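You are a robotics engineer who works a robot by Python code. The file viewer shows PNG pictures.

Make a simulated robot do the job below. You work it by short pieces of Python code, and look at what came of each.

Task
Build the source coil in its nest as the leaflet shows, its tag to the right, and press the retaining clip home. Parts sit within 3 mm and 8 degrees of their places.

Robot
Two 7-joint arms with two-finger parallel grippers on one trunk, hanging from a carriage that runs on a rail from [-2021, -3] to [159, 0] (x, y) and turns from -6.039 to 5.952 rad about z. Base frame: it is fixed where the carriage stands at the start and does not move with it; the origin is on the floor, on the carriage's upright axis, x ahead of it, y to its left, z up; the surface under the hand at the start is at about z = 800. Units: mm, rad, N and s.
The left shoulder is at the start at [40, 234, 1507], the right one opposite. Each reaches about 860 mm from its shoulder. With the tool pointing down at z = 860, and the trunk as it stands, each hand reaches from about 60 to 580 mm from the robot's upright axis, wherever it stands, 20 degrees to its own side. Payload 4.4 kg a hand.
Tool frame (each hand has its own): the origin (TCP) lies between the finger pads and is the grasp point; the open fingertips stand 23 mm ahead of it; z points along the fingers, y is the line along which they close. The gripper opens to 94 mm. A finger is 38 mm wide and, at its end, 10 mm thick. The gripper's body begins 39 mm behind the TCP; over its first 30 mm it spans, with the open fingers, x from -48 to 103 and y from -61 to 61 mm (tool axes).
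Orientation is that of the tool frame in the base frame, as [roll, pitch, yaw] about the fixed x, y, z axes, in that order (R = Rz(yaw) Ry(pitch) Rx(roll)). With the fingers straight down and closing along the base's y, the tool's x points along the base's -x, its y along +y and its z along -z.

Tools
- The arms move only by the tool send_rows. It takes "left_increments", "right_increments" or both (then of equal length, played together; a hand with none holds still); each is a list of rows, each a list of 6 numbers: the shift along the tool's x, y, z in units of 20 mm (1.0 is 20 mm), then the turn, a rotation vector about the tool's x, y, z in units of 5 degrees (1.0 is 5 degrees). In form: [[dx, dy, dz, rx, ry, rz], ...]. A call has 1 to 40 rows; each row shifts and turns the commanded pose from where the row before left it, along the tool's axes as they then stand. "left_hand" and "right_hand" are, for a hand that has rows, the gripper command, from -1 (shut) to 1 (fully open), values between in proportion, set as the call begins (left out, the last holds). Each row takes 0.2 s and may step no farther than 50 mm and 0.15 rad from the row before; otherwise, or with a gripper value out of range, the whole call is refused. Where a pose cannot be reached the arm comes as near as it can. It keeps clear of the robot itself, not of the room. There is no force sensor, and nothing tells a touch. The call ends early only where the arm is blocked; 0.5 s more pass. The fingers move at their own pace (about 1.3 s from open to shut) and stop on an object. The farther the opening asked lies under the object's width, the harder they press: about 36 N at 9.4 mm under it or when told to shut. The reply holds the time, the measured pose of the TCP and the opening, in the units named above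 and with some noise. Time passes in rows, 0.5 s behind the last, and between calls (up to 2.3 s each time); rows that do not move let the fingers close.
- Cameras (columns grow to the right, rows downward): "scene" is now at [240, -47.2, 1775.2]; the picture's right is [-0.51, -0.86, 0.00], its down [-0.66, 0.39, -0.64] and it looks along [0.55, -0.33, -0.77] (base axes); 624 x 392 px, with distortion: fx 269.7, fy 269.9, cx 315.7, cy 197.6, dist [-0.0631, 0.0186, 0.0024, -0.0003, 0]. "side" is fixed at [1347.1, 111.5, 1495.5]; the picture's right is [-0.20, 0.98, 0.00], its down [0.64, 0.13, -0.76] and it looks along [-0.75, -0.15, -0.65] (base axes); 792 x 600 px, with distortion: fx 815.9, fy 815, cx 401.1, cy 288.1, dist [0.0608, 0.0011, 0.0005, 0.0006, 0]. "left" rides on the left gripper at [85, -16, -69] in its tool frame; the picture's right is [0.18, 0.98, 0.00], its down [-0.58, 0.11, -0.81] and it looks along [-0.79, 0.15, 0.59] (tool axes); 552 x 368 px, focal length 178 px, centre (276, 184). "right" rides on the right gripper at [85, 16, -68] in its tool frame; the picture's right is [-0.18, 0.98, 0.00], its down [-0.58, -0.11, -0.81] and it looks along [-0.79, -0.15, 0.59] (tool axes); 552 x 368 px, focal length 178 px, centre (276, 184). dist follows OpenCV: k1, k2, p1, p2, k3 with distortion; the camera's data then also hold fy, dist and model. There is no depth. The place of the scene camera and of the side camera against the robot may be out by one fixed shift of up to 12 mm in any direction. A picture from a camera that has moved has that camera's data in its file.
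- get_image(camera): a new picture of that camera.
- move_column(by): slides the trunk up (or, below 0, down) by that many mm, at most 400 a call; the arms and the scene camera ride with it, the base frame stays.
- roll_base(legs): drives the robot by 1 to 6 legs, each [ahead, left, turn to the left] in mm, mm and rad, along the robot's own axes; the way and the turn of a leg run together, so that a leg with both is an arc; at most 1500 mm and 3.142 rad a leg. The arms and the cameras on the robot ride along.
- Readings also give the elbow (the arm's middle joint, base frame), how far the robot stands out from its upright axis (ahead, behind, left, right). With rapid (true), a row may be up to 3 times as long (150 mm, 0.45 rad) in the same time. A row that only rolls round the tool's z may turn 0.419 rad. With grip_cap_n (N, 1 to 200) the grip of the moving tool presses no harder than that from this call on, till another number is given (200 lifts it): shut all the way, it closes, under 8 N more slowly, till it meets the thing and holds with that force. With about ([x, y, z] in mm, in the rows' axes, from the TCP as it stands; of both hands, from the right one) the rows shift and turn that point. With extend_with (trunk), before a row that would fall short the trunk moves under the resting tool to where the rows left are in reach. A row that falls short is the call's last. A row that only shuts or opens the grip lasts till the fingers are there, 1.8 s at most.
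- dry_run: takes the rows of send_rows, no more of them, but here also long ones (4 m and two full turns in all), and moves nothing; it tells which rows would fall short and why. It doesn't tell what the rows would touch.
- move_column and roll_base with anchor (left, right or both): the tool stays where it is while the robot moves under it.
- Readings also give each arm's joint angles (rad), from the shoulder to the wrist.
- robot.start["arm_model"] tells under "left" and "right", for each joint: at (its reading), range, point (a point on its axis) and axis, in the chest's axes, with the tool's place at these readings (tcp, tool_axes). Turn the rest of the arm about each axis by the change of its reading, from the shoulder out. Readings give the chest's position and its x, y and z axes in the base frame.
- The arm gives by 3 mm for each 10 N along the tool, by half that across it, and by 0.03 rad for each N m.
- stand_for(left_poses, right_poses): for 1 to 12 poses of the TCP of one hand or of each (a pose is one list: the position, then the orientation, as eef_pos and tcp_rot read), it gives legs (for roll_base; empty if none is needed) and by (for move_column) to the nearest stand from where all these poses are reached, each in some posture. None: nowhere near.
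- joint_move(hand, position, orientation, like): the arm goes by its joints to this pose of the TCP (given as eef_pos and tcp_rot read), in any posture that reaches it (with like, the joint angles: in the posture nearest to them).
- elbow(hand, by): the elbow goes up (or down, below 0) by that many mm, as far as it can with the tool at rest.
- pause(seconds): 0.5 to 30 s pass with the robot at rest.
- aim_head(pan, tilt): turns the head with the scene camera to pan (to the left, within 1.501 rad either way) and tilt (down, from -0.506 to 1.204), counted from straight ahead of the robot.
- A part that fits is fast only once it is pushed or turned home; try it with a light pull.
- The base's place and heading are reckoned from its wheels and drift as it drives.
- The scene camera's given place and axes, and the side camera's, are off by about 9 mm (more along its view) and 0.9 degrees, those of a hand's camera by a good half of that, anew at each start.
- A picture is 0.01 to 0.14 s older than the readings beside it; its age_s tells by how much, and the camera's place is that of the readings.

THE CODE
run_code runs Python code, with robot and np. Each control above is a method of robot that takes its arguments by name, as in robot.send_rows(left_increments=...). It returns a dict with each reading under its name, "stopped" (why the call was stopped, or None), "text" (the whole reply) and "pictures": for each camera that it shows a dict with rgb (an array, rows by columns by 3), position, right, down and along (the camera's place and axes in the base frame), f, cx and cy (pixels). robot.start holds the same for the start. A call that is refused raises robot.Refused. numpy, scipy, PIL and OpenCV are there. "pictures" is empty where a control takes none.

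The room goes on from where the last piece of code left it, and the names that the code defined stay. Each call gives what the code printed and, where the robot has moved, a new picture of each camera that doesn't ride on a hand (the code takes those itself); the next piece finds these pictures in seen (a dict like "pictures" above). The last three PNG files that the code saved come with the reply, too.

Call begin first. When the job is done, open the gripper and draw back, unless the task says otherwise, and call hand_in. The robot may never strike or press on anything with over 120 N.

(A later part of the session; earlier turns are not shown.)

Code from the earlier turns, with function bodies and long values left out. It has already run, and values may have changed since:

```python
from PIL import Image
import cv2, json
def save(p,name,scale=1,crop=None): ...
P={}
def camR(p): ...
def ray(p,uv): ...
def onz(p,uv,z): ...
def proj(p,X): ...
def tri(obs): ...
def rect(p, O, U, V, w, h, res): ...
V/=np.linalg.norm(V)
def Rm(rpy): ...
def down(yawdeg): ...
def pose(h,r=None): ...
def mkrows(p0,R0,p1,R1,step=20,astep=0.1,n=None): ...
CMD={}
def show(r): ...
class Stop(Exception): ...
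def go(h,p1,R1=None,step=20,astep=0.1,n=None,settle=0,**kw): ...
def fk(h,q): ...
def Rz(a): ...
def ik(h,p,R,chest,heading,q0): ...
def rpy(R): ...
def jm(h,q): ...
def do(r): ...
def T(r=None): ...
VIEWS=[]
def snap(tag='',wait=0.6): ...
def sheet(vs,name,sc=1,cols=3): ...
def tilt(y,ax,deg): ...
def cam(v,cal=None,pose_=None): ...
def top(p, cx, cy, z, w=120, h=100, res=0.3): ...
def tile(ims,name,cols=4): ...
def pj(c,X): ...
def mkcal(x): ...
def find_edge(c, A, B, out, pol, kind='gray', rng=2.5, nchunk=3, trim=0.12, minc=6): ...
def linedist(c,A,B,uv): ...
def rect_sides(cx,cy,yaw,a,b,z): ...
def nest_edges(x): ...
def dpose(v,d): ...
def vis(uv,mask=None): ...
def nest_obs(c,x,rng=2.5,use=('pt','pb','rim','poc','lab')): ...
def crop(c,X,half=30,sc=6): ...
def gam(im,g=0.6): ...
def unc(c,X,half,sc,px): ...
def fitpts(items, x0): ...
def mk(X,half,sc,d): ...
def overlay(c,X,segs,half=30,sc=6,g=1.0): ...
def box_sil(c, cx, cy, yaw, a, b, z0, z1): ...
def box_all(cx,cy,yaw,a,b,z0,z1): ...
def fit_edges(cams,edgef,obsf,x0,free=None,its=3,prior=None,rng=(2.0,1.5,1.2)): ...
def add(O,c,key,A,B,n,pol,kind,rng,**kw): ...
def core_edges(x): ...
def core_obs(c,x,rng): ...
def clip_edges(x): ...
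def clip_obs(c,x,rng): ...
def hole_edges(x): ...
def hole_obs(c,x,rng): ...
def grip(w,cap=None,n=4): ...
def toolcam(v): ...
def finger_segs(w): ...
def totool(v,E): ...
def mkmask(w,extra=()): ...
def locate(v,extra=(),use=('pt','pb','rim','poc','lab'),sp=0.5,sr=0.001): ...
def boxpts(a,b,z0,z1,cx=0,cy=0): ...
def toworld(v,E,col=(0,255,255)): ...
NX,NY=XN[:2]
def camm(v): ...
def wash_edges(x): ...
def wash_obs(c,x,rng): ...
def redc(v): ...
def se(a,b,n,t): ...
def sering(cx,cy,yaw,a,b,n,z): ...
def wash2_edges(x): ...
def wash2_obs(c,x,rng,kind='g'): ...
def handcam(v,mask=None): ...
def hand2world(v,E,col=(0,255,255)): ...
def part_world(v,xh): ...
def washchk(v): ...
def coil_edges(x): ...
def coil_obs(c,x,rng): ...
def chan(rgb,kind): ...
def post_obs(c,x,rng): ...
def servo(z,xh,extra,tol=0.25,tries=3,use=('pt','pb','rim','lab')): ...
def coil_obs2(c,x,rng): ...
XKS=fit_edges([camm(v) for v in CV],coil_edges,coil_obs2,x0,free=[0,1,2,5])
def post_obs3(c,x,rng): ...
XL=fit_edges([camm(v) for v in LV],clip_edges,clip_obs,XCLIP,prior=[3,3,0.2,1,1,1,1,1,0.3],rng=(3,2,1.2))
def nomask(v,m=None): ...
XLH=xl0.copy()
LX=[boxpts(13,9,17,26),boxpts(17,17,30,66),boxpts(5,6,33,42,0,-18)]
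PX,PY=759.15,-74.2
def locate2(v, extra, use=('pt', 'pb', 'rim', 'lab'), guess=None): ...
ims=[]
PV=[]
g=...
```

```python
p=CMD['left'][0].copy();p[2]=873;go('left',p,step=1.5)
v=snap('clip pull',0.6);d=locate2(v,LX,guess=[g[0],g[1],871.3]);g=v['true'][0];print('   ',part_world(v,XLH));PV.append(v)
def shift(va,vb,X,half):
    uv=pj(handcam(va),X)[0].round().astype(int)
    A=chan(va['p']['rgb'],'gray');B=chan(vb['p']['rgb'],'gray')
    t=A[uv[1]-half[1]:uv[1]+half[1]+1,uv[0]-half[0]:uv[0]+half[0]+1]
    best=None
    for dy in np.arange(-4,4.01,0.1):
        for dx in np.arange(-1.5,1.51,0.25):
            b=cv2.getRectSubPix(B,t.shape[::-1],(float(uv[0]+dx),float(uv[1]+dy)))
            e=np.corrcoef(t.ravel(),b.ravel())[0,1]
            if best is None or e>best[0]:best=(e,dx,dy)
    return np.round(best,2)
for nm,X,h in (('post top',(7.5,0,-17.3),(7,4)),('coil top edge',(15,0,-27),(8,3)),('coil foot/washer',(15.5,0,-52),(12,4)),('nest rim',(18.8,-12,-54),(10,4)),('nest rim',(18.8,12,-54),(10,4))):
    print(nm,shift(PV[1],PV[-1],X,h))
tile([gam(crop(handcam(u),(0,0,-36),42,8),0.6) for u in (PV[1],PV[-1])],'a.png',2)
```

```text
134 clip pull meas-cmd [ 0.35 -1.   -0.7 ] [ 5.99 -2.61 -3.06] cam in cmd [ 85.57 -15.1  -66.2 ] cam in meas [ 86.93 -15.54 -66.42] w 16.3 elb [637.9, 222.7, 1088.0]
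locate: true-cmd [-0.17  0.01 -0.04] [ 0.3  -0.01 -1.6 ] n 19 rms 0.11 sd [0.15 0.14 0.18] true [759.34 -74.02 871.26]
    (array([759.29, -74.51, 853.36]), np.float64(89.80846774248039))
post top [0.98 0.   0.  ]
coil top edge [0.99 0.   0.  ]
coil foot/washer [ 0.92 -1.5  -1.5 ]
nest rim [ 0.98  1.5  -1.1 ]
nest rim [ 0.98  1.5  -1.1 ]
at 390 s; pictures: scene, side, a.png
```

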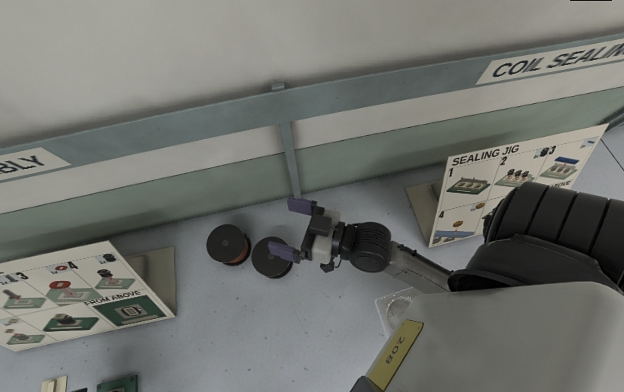

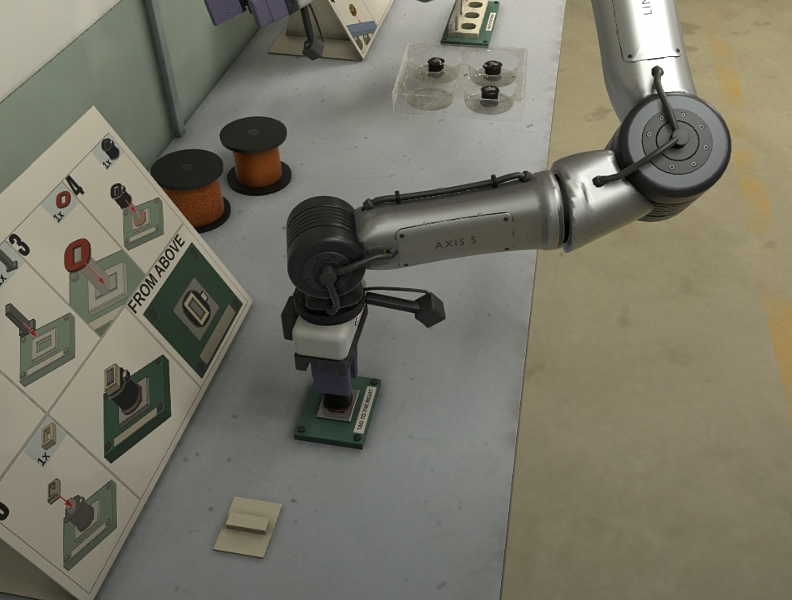

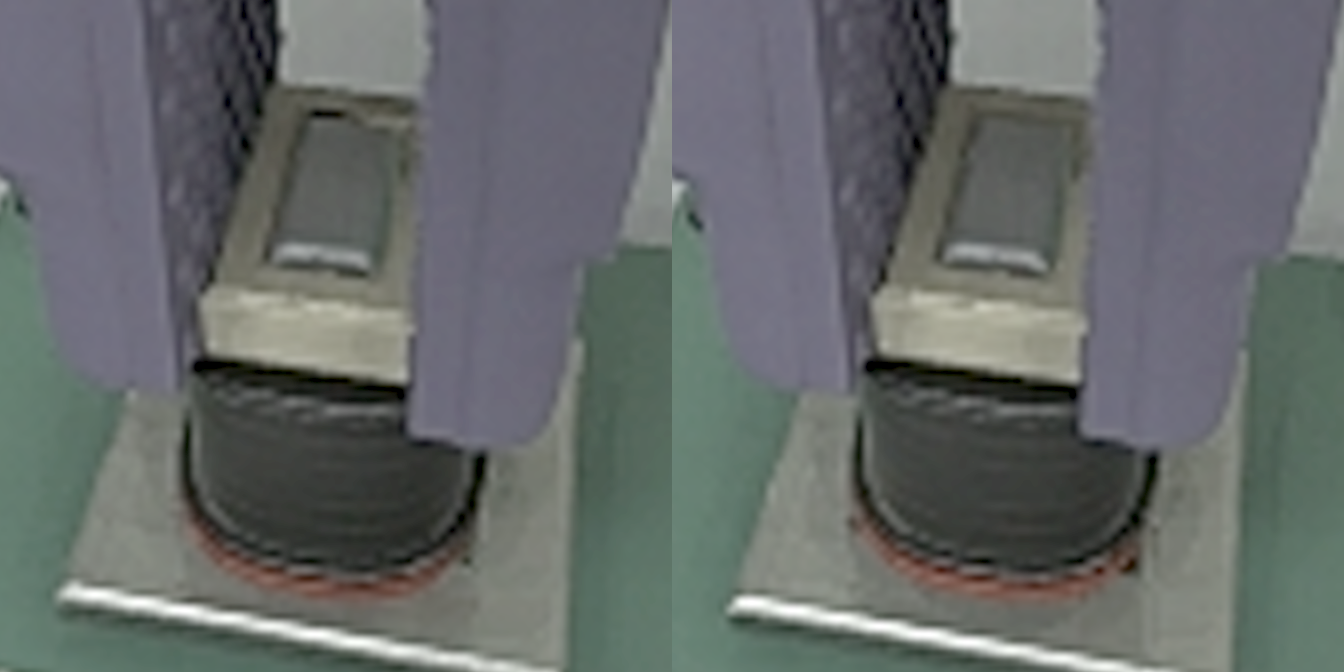

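```python
p=CMD['left'][0].copy();p[2]=866;go('left',p,step=1.5)
v=snap('reseat',0.6);d=locate2(v,LX,guess=[g[0],g[1],869]);print('   ',part_world(v,XLH))
p[2]=868.8;go('left',p,step=1.5)
grip(40,n=6)
p[2]=895;go('left',p,step=6)
grip(94)
FV=[]
for y in (150,90,30):
    go('left',(NX,NY,888),down(y),astep=0.14);v=snap('final',0.8);locate(v,[boxpts(17,17,33,74),boxpts(6,6,42,52,22*np.cos(np.radians(180-y)),-22*np.sin(np.radians(180-y)))]);v['mask']=mkmask(v['w']);FV.append(v)
def cliptop_obs(c,x,rng):
    E=clip_edges(x);O=[]
    for k in range(4):
        A,B,n=E['o','t',k]
        if (c['position']-A)@n>0: add(O,c,('o','b',k),*E['o','b',k],-1,'gray',rng,nchunk=2)
        else: add(O,c,('o','t',k),A,B,n,-1,'yel',rng,nchunk=2,minc=2)
    return O
x0=XL.copy();x0[[0,1,2,5,8]]=[PX,PY,np.pi/2,851,7.1]
XF=fit_edges([camm(v) for v in FV],clip_edges,cliptop_obs,x0,free=[0,1,2,5])
XKF=fit_edges([camm(v) for v in FV],coil_edges,coil_obs2,XKS,free=[0,1,2,5])
tile([crop(cam(v),(NX,NY,835),38,7) for v in FV]+[overlay(cam(v),(NX,NY,835),list(clip_edges(XF).values())+[s_ for k,s_ in coil_edges(XKF).items() if k[0]=='ot'],38,7,0.7) for v in FV],'a.png',3)
# a look from straight above, for comparing with the leaflet, and at the leaflet's first panels
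go('left',(NX,NY,900),down(90),astep=0.14)
go('left',(NX+10,NY-55,905),down(90),step=10);v=snap('above',0.8)
save(top(cam(v),NX,NY,848,130,110,0.16),'b.png')
go('left',(900,-60,1000),tilt(90,'y',0),step=15)
go('left',(900,-60,1000),tilt(90,'y',-55),step=15,astep=0.1);v=snap('leaflet',0.8)
save(rect(cam(v),(1025,-382,1068),(-1,0,0),V,430,320,0.4),'c.png')
```

```text
135 reseat meas-cmd [1.85 0.3  2.9 ] [ 1.01  2.59 -3.05] cam in cmd [ 84.98 -13.9  -69.7 ] cam in meas [ 84.69 -16.18 -66.67] w 16.3 elb [635.5, 224.8, 1088.8]
locate: true-cmd [ 0.29 -0.19 -0.02] [ 0.05 -0.02 -2.19] n 17 rms 0.10 sd [0.15 0.14 0.19] true [759.63 -74.21 868.98]
    (array([759.58, -74.71, 851.08]), np.float64(89.77433323399623))
grip 40 -> 40.2
grip 94 -> 93.7
136 final meas-cmd [ 0.47  1.25 -2.4 ] [-1.38  0.8  -2.99] cam in cmd [ 84.61 -13.91 -66.6 ] cam in meas [ 84.34 -15.6  -68.98] w 93.7 elb [611.3, 215.9, 1058.0]
locate: true-cmd [ 0.68  0.24 -1.74] [ 0.02 -0.27 -0.4 ] n 17 rms 0.22 sd [0.13 0.1  0.34] true [759.81 -73.81 886.26]
137 final meas-cmd [ 0.97  0.25 -2.3 ] [ 1.   -0.59 -0.8 ] cam in cmd [ 85.95 -14.03 -66.  ] cam in meas [ 85.76 -15.03 -68.22] w 93.7 elb [640.2, 227.7, 1096.7]
locate: true-cmd [ 0.96  0.49 -1.88] [ 0.08 -0.24 -0.43] n 20 rms 0.10 sd [0.1  0.11 0.19] true [760.09 -73.56 886.12]
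138 final meas-cmd [ 1.17  1.05 -1.2 ] [ 4.84  2.79 -0.6 ] cam in cmd [ 87.7  -16.17 -67.1 ] cam in meas [ 86.15 -16.27 -68.21] w 93.7 elb [664.1, 228.8, 1121.7]
locate: true-cmd [ 0.46  0.6  -1.38] [-0.11 -0.12 -0.9 ] n 17 rms 0.18 sd [0.12 0.1  0.26] true [759.58 -73.45 886.62]
fit [759.41 -74.11   1.57  12.79   8.23 851.91   8.67   4.85   7.1 ] yaw 89.91 n 24 rms 0.28 sd [0.08 0.09 0.01 0.13]
fit [759.51 -74.47  -1.58   8.92   4.91 843.31  25.54  15.55  14.73   2.73] yaw -90.51 n 22 rms 0.45 sd [0.1  0.16 0.03 0.26]
139 above meas-cmd [ 1.27  0.95 -0.9 ] [-1.99  4.6  -5.8 ] cam in cmd [ 86.05 -13.33 -66.1 ] cam in meas [ 84.88 -15.4  -67.1 ] w 93.7 elb [650.9, 174.7, 1081.5]
140 leaflet meas-cmd [ 2.2 -0.1 -3.1] [ 4.9  -5.55 -2.95] cam in cmd [ 88.08 -12.9  -67.73] cam in meas [ 85.84 -15.58 -69.18] w 93.7 elb [625.2, 249.4, 1087.1]
at 416 s; pictures: scene, side, a.png, b.png, c.png
```

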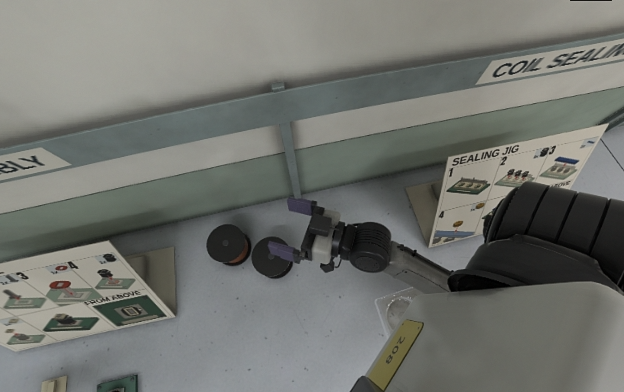

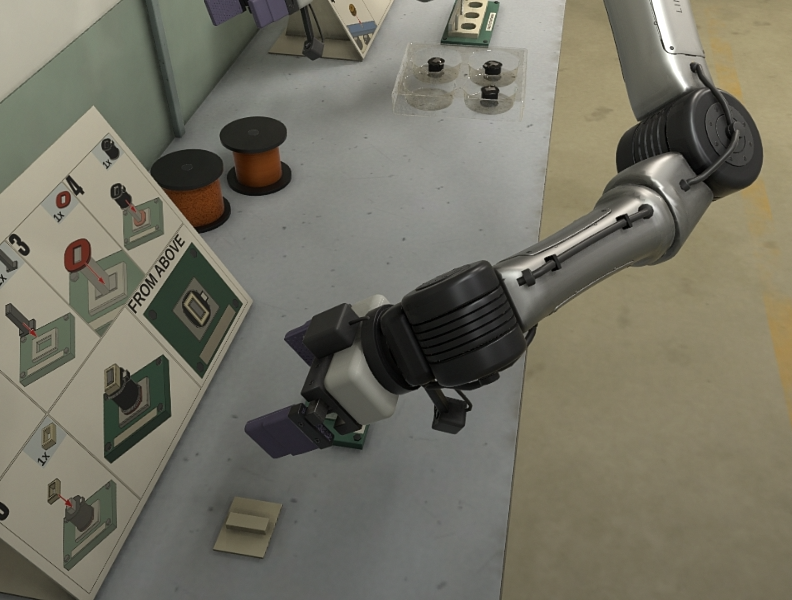

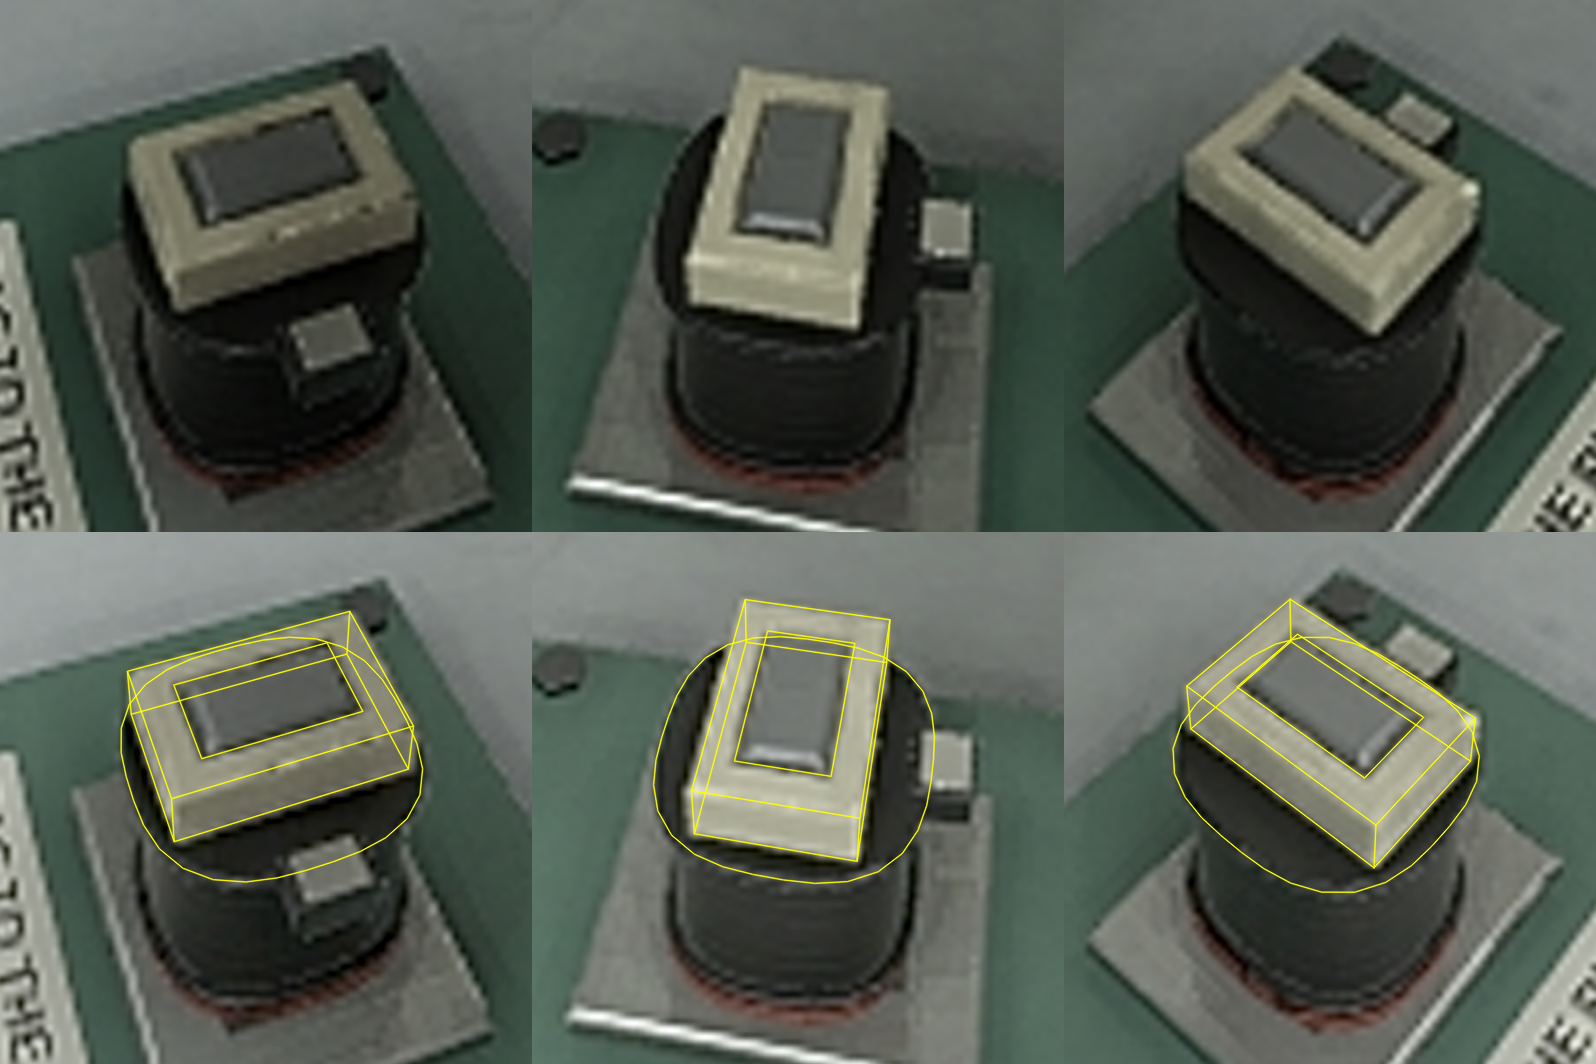

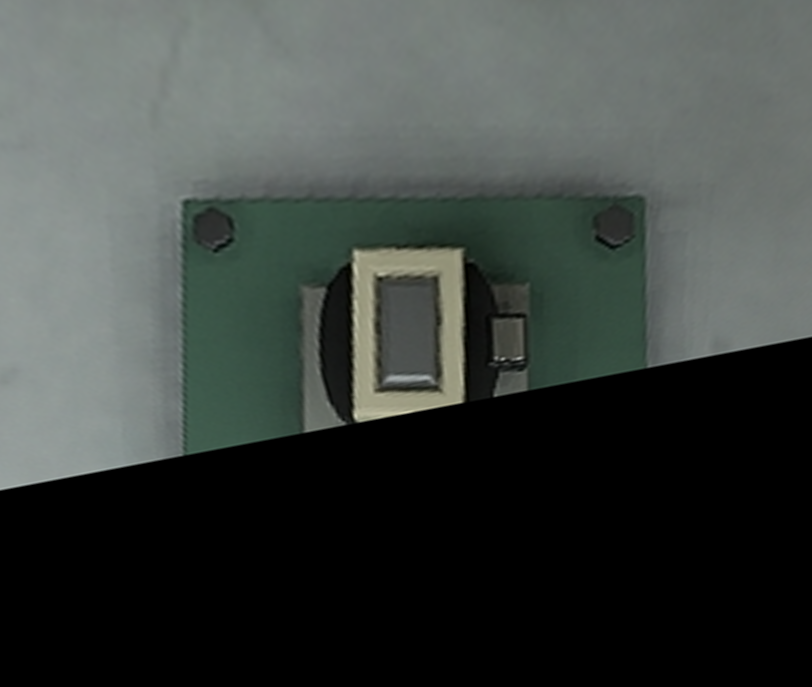

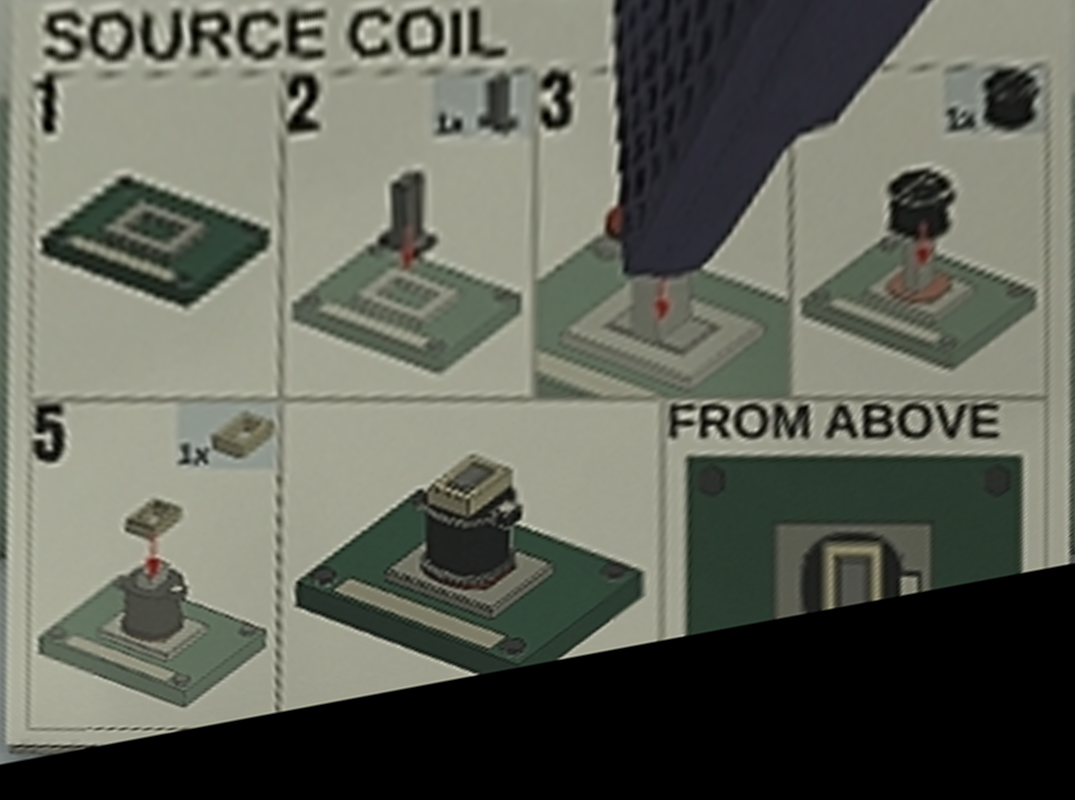

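```python
go('left',(860,0,1010),down(110),step=15,astep=0.1)
r=go('left',(740,130,1010),down(130),step=15,astep=0.1);show(r)
robot.pause(seconds=2)
p=robot.get_image(camera='side')['pictures']['side']
a=P['side']['rgb'];b=p['rgb']
Image.fromarray(np.hstack([a[:,:560],b[:,:560]])).save('a.png')
save(p,'b.png',6,(280,350,400,460))
```

```text
t 421.9 stopped None
  left [740.6, 131.7, 1008.4] [3.135, 0.0, 2.266] w 93.7 elbow [560.8, 401.9, 1180.3] q [-0.785, 1.047, 0.654, 2.094, 1.154, -1.585, 0.195]
  right [251.2, -330.9, 1041.6] [1.958, 1.312, 1.445] w 94.2 elbow [-142.6, -56.6, 986.1] q [-0.579, 0.105, -0.227, 2.468, 0.353, -0.438, -0.133]
  base [154.5, 1.7, -0.903] out [365.0, 212.0, 640.0, 328.0] chest [152.7, 0.0, 1316.5]
at 424 s; pictures: scene, side, a.png, b.png
```

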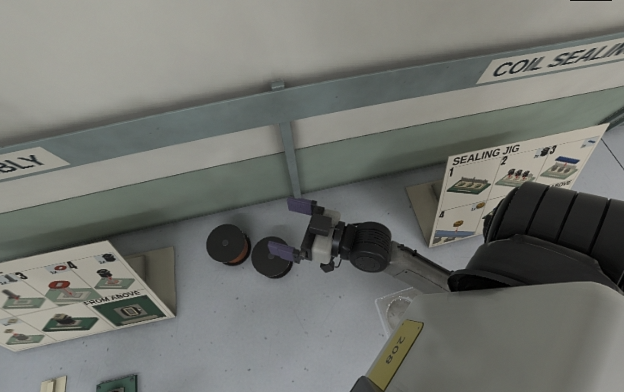

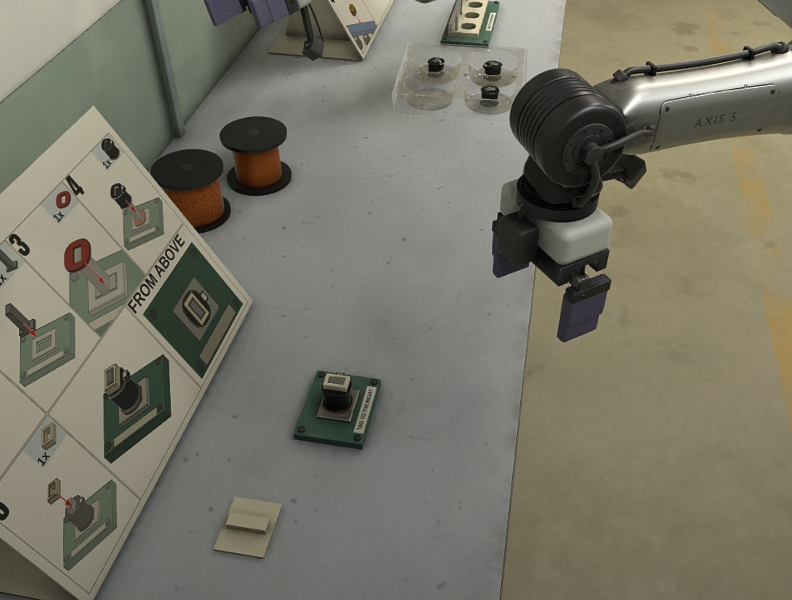

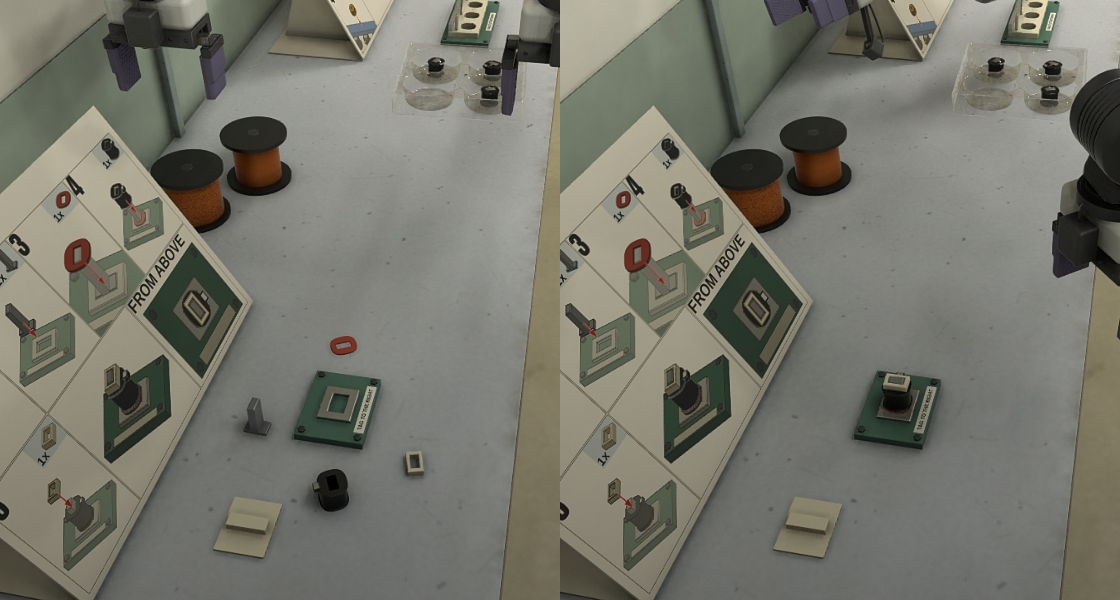

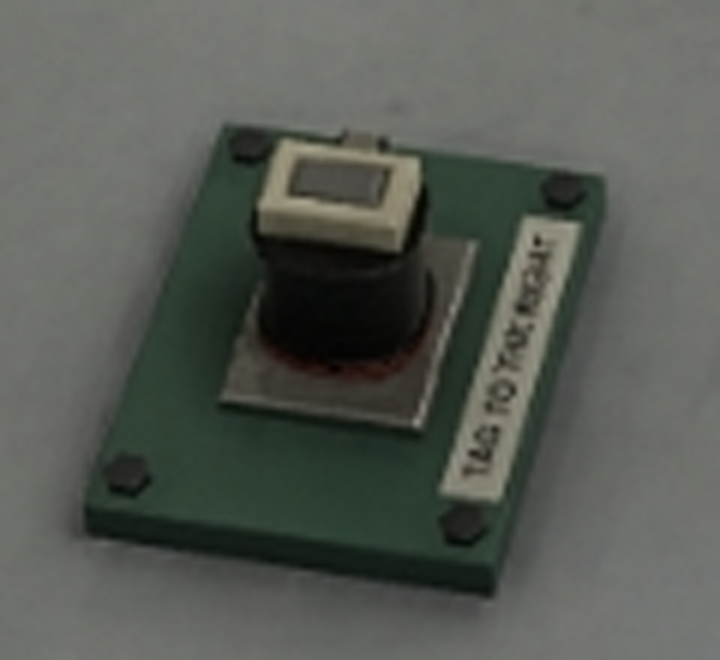

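Request:
hand_in()

```text
Handed in.
```

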